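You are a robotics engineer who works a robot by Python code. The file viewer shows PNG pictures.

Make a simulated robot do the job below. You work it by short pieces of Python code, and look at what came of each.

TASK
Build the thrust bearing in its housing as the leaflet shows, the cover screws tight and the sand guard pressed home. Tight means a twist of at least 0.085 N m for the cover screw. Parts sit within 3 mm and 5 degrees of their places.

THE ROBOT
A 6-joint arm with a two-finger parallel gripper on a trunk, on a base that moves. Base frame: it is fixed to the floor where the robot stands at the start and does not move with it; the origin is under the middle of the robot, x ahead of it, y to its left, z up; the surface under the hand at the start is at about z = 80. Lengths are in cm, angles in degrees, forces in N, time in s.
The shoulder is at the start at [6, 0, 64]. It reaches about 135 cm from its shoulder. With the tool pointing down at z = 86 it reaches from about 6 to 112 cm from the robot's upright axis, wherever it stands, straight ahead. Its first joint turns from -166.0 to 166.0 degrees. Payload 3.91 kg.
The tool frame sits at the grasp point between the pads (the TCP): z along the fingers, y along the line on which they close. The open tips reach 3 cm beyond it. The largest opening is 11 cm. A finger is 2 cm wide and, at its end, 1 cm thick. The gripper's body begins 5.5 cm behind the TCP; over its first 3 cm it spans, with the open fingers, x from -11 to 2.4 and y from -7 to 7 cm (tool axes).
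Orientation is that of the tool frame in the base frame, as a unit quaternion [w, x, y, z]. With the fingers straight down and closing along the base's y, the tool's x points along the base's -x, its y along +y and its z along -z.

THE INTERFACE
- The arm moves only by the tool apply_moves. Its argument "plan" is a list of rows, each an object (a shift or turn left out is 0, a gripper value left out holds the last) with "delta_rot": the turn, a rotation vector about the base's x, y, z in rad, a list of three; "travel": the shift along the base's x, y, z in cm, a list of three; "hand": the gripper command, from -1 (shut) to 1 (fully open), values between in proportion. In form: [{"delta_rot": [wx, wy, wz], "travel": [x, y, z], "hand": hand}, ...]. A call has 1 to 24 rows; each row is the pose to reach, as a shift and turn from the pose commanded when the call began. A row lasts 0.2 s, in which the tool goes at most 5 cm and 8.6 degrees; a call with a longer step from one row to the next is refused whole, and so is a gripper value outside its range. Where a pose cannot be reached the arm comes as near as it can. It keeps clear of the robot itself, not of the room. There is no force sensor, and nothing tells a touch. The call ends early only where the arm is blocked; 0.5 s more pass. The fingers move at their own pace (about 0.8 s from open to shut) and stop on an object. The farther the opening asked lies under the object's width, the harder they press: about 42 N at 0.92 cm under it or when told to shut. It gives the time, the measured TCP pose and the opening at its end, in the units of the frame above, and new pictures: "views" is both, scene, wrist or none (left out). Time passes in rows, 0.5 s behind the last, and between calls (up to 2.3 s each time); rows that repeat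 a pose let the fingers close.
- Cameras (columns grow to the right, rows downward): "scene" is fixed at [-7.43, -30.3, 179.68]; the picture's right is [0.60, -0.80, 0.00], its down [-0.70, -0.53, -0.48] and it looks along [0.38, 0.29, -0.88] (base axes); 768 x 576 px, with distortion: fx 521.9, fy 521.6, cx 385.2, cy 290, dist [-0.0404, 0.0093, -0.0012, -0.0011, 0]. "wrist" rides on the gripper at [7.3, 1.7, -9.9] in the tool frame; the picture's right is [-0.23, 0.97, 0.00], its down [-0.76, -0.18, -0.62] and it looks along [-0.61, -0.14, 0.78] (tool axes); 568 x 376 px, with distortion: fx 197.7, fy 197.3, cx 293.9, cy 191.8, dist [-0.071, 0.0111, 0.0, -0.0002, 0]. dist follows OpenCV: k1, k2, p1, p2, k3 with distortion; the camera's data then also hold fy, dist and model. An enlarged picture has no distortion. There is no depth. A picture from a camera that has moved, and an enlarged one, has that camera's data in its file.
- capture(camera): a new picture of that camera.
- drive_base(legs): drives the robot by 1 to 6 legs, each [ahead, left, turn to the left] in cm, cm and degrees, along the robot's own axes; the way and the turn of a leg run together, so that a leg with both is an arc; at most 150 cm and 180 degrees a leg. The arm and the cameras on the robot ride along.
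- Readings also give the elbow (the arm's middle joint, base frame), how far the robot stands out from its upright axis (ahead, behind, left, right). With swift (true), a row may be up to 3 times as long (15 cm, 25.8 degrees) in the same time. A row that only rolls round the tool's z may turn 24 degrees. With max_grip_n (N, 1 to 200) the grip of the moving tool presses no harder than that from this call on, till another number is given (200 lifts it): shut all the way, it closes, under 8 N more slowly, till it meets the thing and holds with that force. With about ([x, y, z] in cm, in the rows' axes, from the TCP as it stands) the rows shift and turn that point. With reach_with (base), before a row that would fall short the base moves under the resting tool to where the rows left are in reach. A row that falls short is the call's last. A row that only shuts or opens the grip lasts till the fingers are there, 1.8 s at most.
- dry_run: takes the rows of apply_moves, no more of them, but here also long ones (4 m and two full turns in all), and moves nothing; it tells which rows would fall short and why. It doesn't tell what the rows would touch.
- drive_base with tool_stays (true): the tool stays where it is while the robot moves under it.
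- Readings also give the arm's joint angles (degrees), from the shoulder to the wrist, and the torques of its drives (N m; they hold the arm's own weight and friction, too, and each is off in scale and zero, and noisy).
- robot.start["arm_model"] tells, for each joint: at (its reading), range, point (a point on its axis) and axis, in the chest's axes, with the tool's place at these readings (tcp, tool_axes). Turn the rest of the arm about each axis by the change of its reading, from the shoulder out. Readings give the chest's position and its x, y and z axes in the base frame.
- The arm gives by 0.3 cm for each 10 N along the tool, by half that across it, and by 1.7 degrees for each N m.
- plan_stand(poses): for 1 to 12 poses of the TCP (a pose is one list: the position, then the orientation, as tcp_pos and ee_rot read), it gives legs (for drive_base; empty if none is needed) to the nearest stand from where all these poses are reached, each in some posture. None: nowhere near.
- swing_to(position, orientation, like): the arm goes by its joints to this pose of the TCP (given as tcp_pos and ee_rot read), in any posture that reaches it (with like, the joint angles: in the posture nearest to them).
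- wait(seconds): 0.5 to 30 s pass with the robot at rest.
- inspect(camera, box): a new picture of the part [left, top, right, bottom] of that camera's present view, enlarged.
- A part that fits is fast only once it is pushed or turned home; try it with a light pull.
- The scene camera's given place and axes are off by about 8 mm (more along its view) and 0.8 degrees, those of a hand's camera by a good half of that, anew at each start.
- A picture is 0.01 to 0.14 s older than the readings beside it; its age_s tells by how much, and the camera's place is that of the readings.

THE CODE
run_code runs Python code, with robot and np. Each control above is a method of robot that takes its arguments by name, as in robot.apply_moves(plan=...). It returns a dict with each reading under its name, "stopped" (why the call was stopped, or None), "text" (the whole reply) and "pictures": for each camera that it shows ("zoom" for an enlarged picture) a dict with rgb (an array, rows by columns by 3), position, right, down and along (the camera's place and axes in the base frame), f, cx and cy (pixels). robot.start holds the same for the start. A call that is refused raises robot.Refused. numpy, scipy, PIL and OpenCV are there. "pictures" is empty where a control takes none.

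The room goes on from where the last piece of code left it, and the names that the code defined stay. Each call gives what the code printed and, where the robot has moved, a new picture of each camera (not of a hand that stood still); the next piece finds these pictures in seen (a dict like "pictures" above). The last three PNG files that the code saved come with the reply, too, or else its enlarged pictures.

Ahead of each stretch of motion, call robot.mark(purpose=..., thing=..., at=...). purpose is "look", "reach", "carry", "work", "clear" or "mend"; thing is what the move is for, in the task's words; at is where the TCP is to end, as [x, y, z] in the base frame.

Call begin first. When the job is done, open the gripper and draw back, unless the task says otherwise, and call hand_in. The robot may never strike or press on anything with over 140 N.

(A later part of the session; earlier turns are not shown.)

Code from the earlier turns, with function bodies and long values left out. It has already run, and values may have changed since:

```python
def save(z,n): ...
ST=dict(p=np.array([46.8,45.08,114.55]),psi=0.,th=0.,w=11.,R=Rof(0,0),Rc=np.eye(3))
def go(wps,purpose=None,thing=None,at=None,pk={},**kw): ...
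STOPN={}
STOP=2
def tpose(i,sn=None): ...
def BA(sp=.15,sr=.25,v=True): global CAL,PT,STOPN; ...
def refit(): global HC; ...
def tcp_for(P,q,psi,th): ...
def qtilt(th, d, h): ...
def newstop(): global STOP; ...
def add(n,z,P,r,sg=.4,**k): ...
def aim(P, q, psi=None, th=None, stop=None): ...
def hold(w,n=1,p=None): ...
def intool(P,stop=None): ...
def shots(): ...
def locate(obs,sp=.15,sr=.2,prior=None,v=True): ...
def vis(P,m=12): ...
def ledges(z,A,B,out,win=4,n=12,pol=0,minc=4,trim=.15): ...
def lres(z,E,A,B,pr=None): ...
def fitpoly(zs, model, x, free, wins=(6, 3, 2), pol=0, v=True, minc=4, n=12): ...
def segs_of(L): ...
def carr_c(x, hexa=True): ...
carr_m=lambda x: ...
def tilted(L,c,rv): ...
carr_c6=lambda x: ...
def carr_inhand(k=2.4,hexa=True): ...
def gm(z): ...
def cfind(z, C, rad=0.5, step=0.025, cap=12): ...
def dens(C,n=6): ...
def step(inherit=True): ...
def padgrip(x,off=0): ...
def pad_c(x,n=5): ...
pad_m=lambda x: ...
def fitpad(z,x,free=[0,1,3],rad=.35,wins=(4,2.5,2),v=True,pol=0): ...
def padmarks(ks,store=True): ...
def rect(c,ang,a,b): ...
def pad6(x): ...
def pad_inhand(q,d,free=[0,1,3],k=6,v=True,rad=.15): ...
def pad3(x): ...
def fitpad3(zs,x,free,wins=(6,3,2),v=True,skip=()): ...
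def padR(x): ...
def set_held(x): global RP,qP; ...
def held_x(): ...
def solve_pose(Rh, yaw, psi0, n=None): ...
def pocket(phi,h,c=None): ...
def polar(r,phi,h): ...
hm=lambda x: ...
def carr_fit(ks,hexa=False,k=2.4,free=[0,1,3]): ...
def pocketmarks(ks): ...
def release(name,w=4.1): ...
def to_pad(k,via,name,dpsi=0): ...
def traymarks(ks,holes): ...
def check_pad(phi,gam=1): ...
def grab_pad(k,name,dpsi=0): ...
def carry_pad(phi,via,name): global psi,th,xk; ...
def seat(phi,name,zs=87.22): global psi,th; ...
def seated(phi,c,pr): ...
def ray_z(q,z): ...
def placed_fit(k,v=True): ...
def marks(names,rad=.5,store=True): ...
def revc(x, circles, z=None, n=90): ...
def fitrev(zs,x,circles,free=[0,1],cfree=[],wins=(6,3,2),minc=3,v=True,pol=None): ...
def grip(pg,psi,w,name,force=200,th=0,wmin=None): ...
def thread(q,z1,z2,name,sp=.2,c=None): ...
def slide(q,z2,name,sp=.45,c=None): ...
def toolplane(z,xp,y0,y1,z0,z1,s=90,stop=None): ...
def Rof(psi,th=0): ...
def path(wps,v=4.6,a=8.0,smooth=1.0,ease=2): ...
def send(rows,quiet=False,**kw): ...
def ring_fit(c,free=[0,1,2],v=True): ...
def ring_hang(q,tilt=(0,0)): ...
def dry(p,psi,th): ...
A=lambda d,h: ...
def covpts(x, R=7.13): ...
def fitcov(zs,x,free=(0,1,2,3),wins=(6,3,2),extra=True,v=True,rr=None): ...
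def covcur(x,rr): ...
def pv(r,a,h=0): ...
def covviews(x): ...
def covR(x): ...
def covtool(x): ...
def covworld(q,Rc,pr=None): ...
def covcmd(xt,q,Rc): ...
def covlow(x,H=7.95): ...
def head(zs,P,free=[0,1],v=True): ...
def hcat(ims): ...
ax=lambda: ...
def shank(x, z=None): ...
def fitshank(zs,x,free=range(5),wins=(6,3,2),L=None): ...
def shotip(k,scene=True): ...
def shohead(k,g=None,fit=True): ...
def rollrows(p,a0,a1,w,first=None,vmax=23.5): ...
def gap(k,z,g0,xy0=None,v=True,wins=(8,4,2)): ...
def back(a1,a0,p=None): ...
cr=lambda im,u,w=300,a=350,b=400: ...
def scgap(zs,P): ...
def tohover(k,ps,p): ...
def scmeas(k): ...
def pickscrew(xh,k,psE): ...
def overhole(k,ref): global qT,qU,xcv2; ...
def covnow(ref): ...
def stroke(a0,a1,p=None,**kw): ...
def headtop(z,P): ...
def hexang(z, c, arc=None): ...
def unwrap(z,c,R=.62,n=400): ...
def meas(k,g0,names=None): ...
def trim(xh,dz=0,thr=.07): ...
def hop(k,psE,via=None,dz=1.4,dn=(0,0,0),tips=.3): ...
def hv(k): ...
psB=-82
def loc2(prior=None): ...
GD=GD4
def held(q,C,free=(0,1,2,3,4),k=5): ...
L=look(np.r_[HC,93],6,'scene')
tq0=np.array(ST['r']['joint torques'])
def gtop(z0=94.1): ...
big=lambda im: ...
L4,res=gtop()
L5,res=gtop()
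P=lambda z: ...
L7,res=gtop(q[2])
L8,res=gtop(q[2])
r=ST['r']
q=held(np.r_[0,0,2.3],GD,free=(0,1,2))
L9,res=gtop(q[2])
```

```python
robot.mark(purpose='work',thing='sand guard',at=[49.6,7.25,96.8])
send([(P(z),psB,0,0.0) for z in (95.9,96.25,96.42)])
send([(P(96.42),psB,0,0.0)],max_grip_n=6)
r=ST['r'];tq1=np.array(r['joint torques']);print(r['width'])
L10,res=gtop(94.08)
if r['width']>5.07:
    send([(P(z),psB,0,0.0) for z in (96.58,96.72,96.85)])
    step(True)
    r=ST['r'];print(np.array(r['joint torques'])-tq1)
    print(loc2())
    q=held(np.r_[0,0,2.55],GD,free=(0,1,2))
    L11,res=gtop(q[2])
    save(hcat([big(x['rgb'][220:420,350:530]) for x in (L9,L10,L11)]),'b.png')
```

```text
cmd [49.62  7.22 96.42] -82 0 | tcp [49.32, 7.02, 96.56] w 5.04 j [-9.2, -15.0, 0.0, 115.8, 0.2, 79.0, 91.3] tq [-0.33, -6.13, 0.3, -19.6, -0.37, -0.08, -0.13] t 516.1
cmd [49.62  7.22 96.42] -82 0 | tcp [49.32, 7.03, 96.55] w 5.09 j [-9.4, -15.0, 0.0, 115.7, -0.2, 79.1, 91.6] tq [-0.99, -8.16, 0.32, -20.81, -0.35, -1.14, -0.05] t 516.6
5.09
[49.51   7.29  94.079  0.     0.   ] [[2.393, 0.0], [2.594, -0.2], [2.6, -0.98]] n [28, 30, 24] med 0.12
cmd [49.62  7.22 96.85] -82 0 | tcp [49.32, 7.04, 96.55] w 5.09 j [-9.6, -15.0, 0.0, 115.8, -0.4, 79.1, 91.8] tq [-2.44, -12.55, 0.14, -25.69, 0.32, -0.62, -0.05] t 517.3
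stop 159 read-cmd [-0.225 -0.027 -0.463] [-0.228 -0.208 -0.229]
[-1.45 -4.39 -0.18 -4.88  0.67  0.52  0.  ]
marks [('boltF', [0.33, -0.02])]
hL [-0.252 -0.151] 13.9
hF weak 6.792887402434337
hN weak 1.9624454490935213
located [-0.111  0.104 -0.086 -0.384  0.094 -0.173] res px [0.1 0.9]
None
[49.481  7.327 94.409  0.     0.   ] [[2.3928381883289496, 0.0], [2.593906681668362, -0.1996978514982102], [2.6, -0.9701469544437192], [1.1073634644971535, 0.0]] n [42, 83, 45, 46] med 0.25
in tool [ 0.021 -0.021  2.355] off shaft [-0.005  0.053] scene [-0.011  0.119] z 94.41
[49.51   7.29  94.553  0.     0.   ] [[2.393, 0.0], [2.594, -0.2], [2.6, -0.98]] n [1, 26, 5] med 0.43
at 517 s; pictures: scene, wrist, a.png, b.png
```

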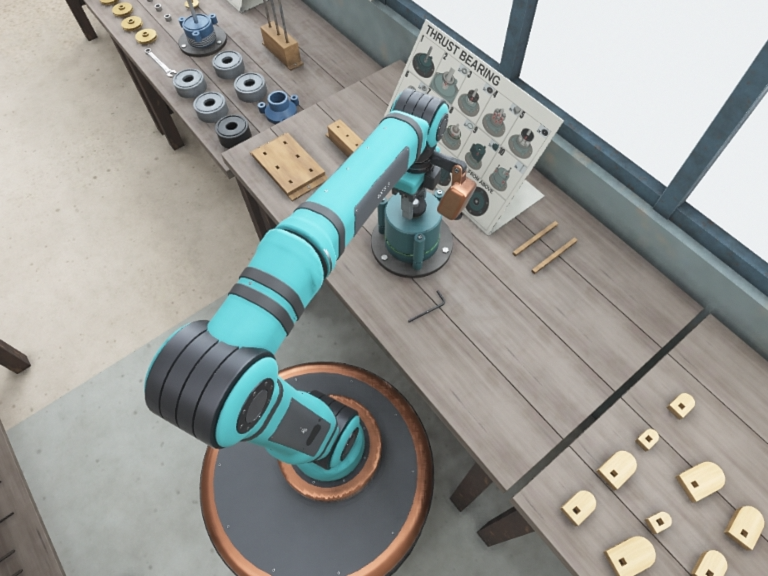

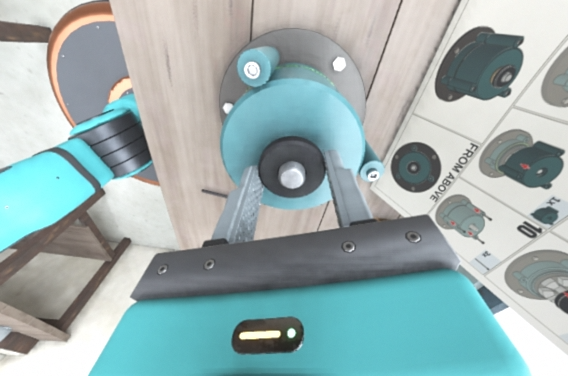

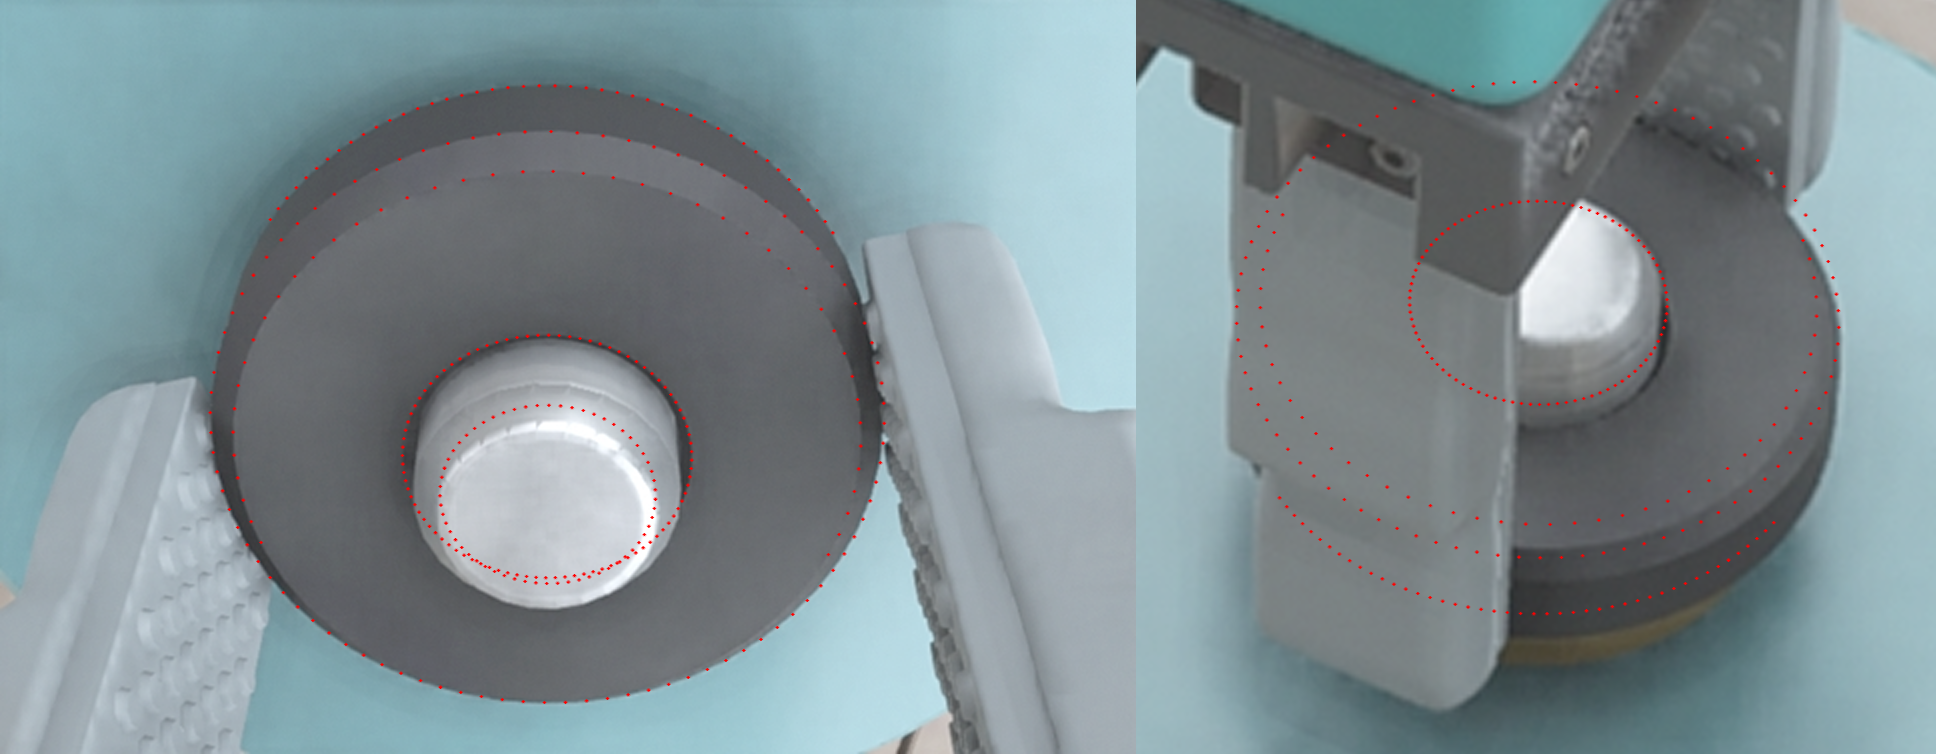

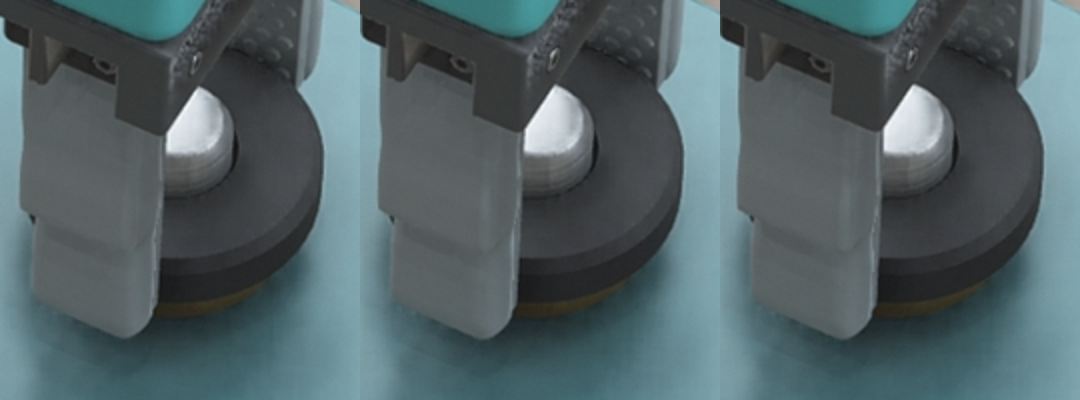

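```python
L12,res=gtop(94.08)
c=robot.capture(camera='wrist'); print({k:c[k] for k in c if k in('time_s','tcp_pos','joint torques','width')})
robot.mark(purpose='clear',thing='sand guard',at=[49.6,7.25,96.3])
send([(P(z),psB,0,0.0) for z in (96.45,96.2)])
r=ST['r'];print(np.array(r['joint torques'])-tq1)
L13,res=gtop(94.08)
send([(P(96.3),psB,0,7.5)]*2,max_grip_n=200)
L14,res=gtop(94.08)
save(hcat([big(x['rgb'][220:420,350:530]) for x in (L12,L13,L14)]),'b.png')
```

```text
[49.51   7.29  94.079  0.     0.   ] [[2.393, 0.0], [2.594, -0.2], [2.6, -0.98]] n [27, 27, 24] med 0.11
{}
cmd [49.62  7.22 96.2 ] -82 0 | tcp [49.31, 7.05, 96.57] w 5.09 j [-9.6, -15.1, 0.0, 115.8, -0.4, 79.0, 91.9] tq [-2.07, -6.38, -0.08, -17.81, 0.52, -0.5, -0.06] t 518.0
[-1.08  1.78 -0.4   3.    0.87  0.64 -0.01]
[49.51   7.29  94.075  0.     0.   ] [[2.393, 0.0], [2.594, -0.2], [2.6, -0.98]] n [28, 27, 24] med 0.11
cmd [49.62  7.22 96.3 ] -82 0 | tcp [49.5, 7.12, 96.45] w 7.53 j [-9.3, -14.9, 0.0, 115.8, 0.0, 79.1, 91.0] tq [-1.34, -10.4, 0.09, -20.39, -0.17, 0.06, -0.02] t 518.7
[49.51   7.29  94.074  0.     0.   ] [[2.393, 0.0], [2.594, -0.2], [2.6, -0.98]] n [30, 29, 30] med 0.09
at 519 s; pictures: scene, wrist, b.png
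```

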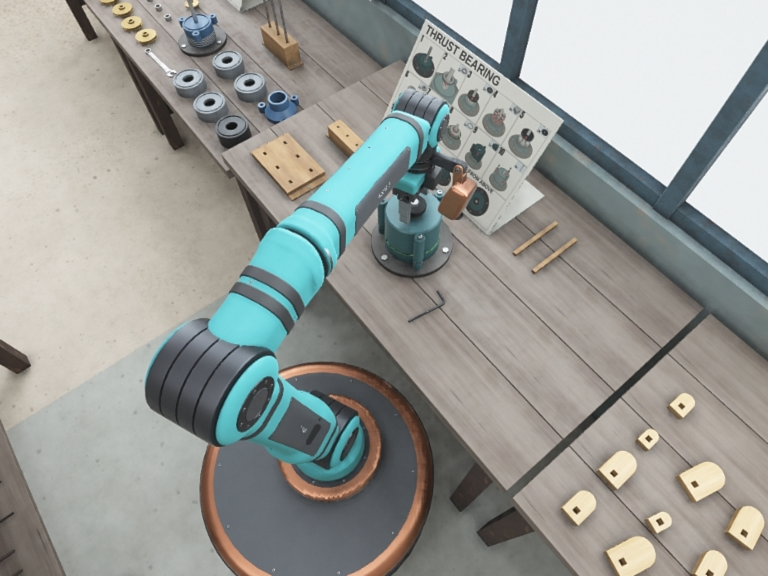

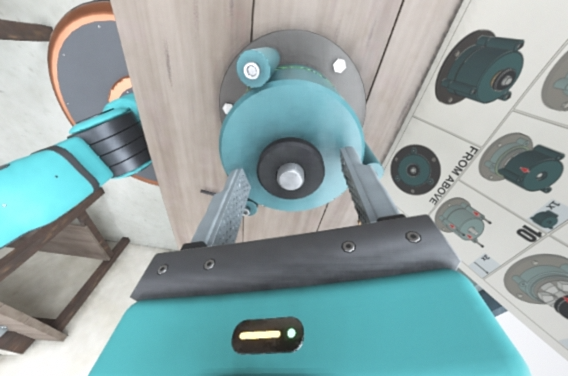

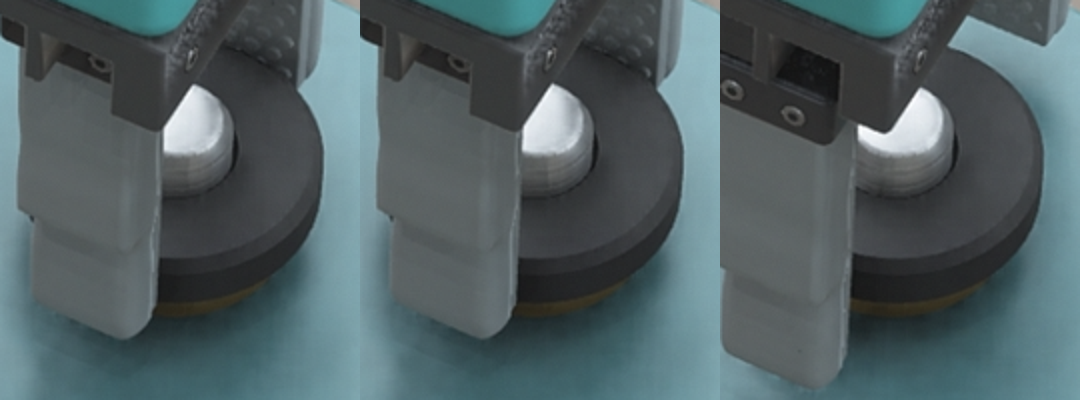

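```python
go([(np.r_[49.62,7.22,101.0],psB,0,9.0),(np.r_[47.0,1.0,104.0],psB,0,11),(np.r_[33,-30,106.],psB,0,11)],'clear','sand guard',at=[33,-30,106])
step(False)
L15,res=gtop(94.1)
L15b,res=gtop(94.2)
save(hcat([big(x['rgb'][220:400,350:530]) for x in (L,L4,L15)]),'a.png')
save(L15['rgb'],'b.png')
```

```text
cmd [ 33. -30. 106.] -82.0 0.0 | tcp [32.83, -30.05, 106.08] w 11.01 j [48.4, -18.7, 0.0, 108.6, 0.0, 89.9, 33.7] tq [-1.39, -6.06, -0.06, -20.7, -0.16, -0.17, -0.02] t 521.9
stop 160 read-cmd [-0.209  0.023 -0.001] [ 0.003 -0.024 -0.167]
[49.51   7.29  94.074  0.     0.   ] [[2.393, 0.0], [2.594, -0.2], [2.6, -0.98]] n [45, 45, 42] med 0.08
[49.51   7.29  94.073  0.     0.   ] [[2.393, 0.0], [2.594, -0.2], [2.6, -0.98]] n [45, 45, 42] med 0.08
at 522 s; pictures: scene, wrist, a.png, b.png
```

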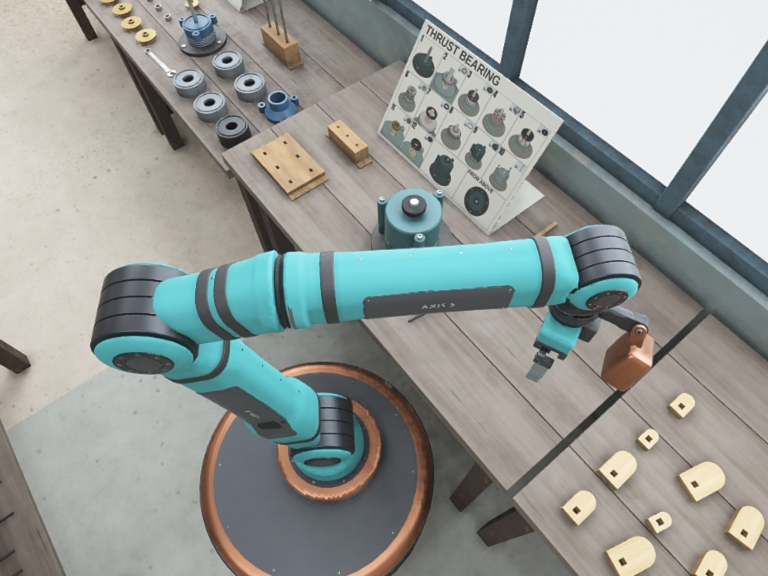

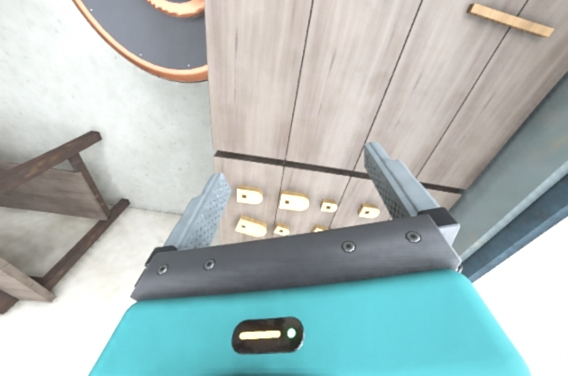

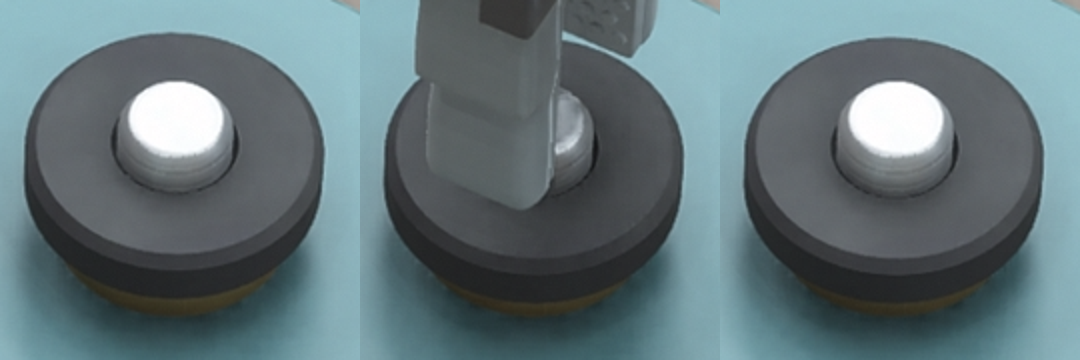

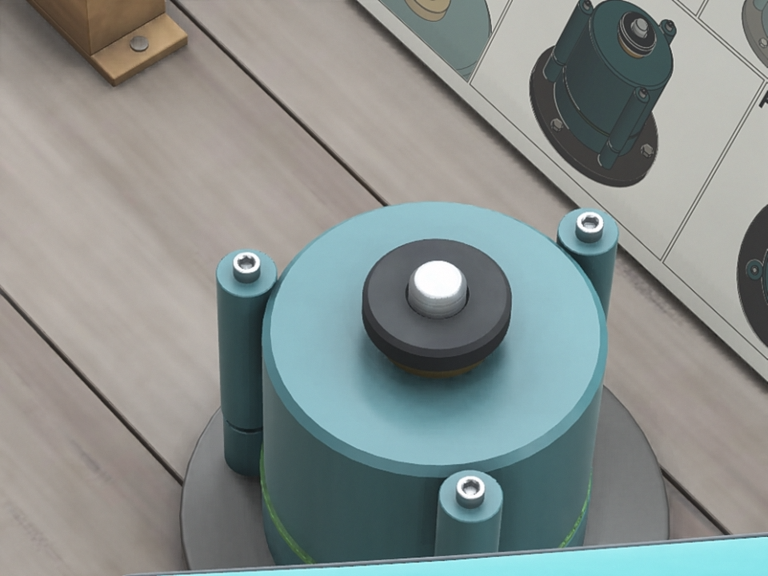

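```python
robot.wait(seconds=3)
L16,res=gtop(94.1)
d=np.abs(L16['rgb'].astype(int)-L['rgb'].astype(int)).max(2)
save(np.clip(d*4,0,255).astype(np.uint8)[...,None].repeat(3,2),'a.png')
z1=robot.inspect(camera='scene',box=[455,135,545,225])['pictures']['zoom']; save(z1['rgb'],'b.png')
z2=robot.inspect(camera='scene',box=[230,60,600,340])['pictures']['zoom']; save(z2['rgb'],'c.png')
```

```text
[49.51   7.29  94.073  0.     0.   ] [[2.393, 0.0], [2.594, -0.2], [2.6, -0.98]] n [45, 45, 42] med 0.09
at 525 s; pictures: scene, wrist, a.png, b.png, c.png
```

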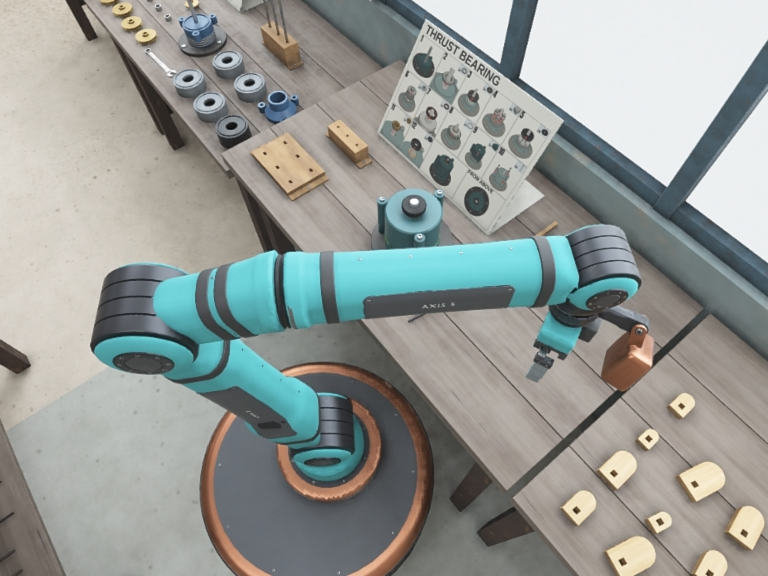

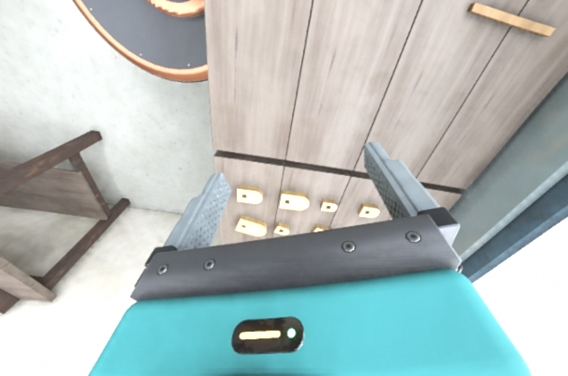

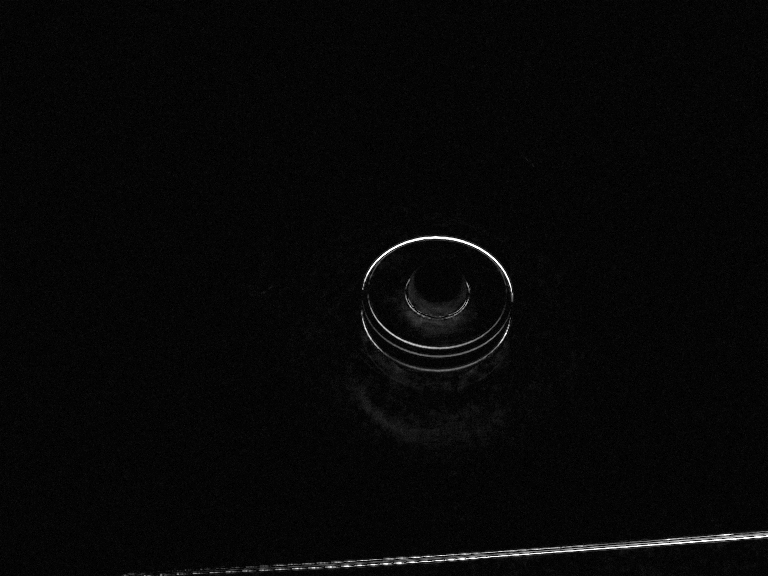

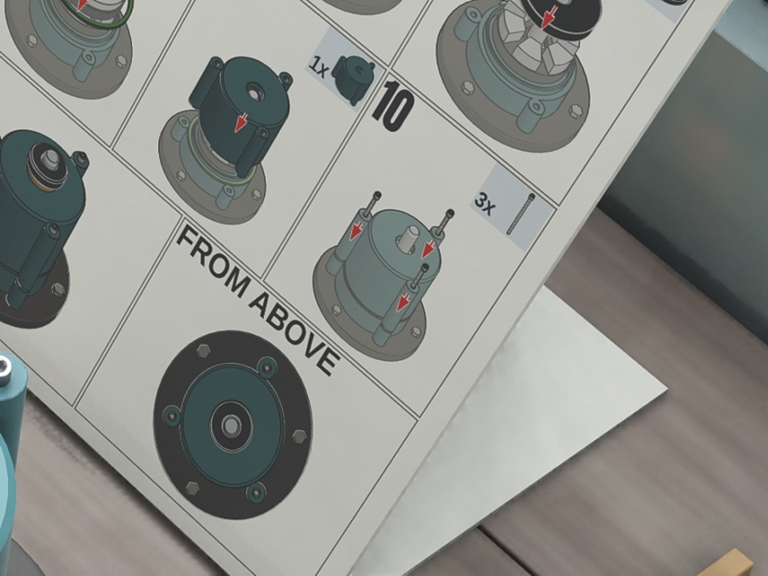

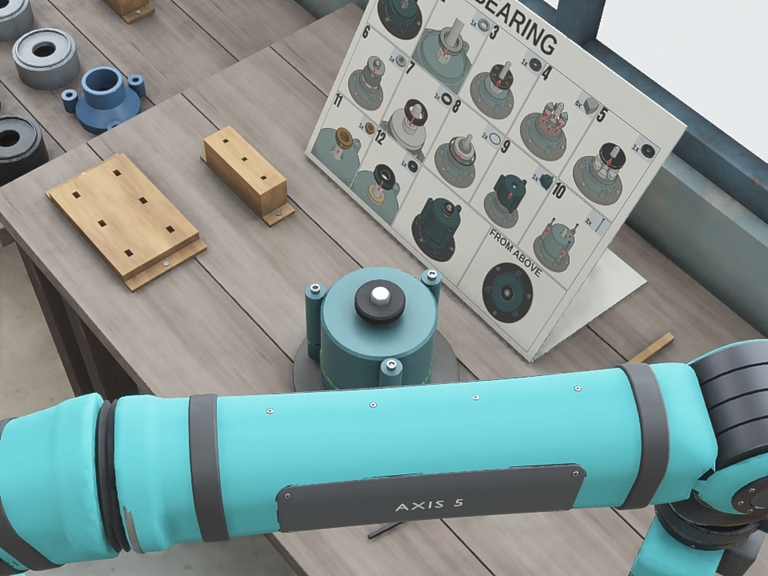

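Request:
hand_in()

```text
Handed in.
```

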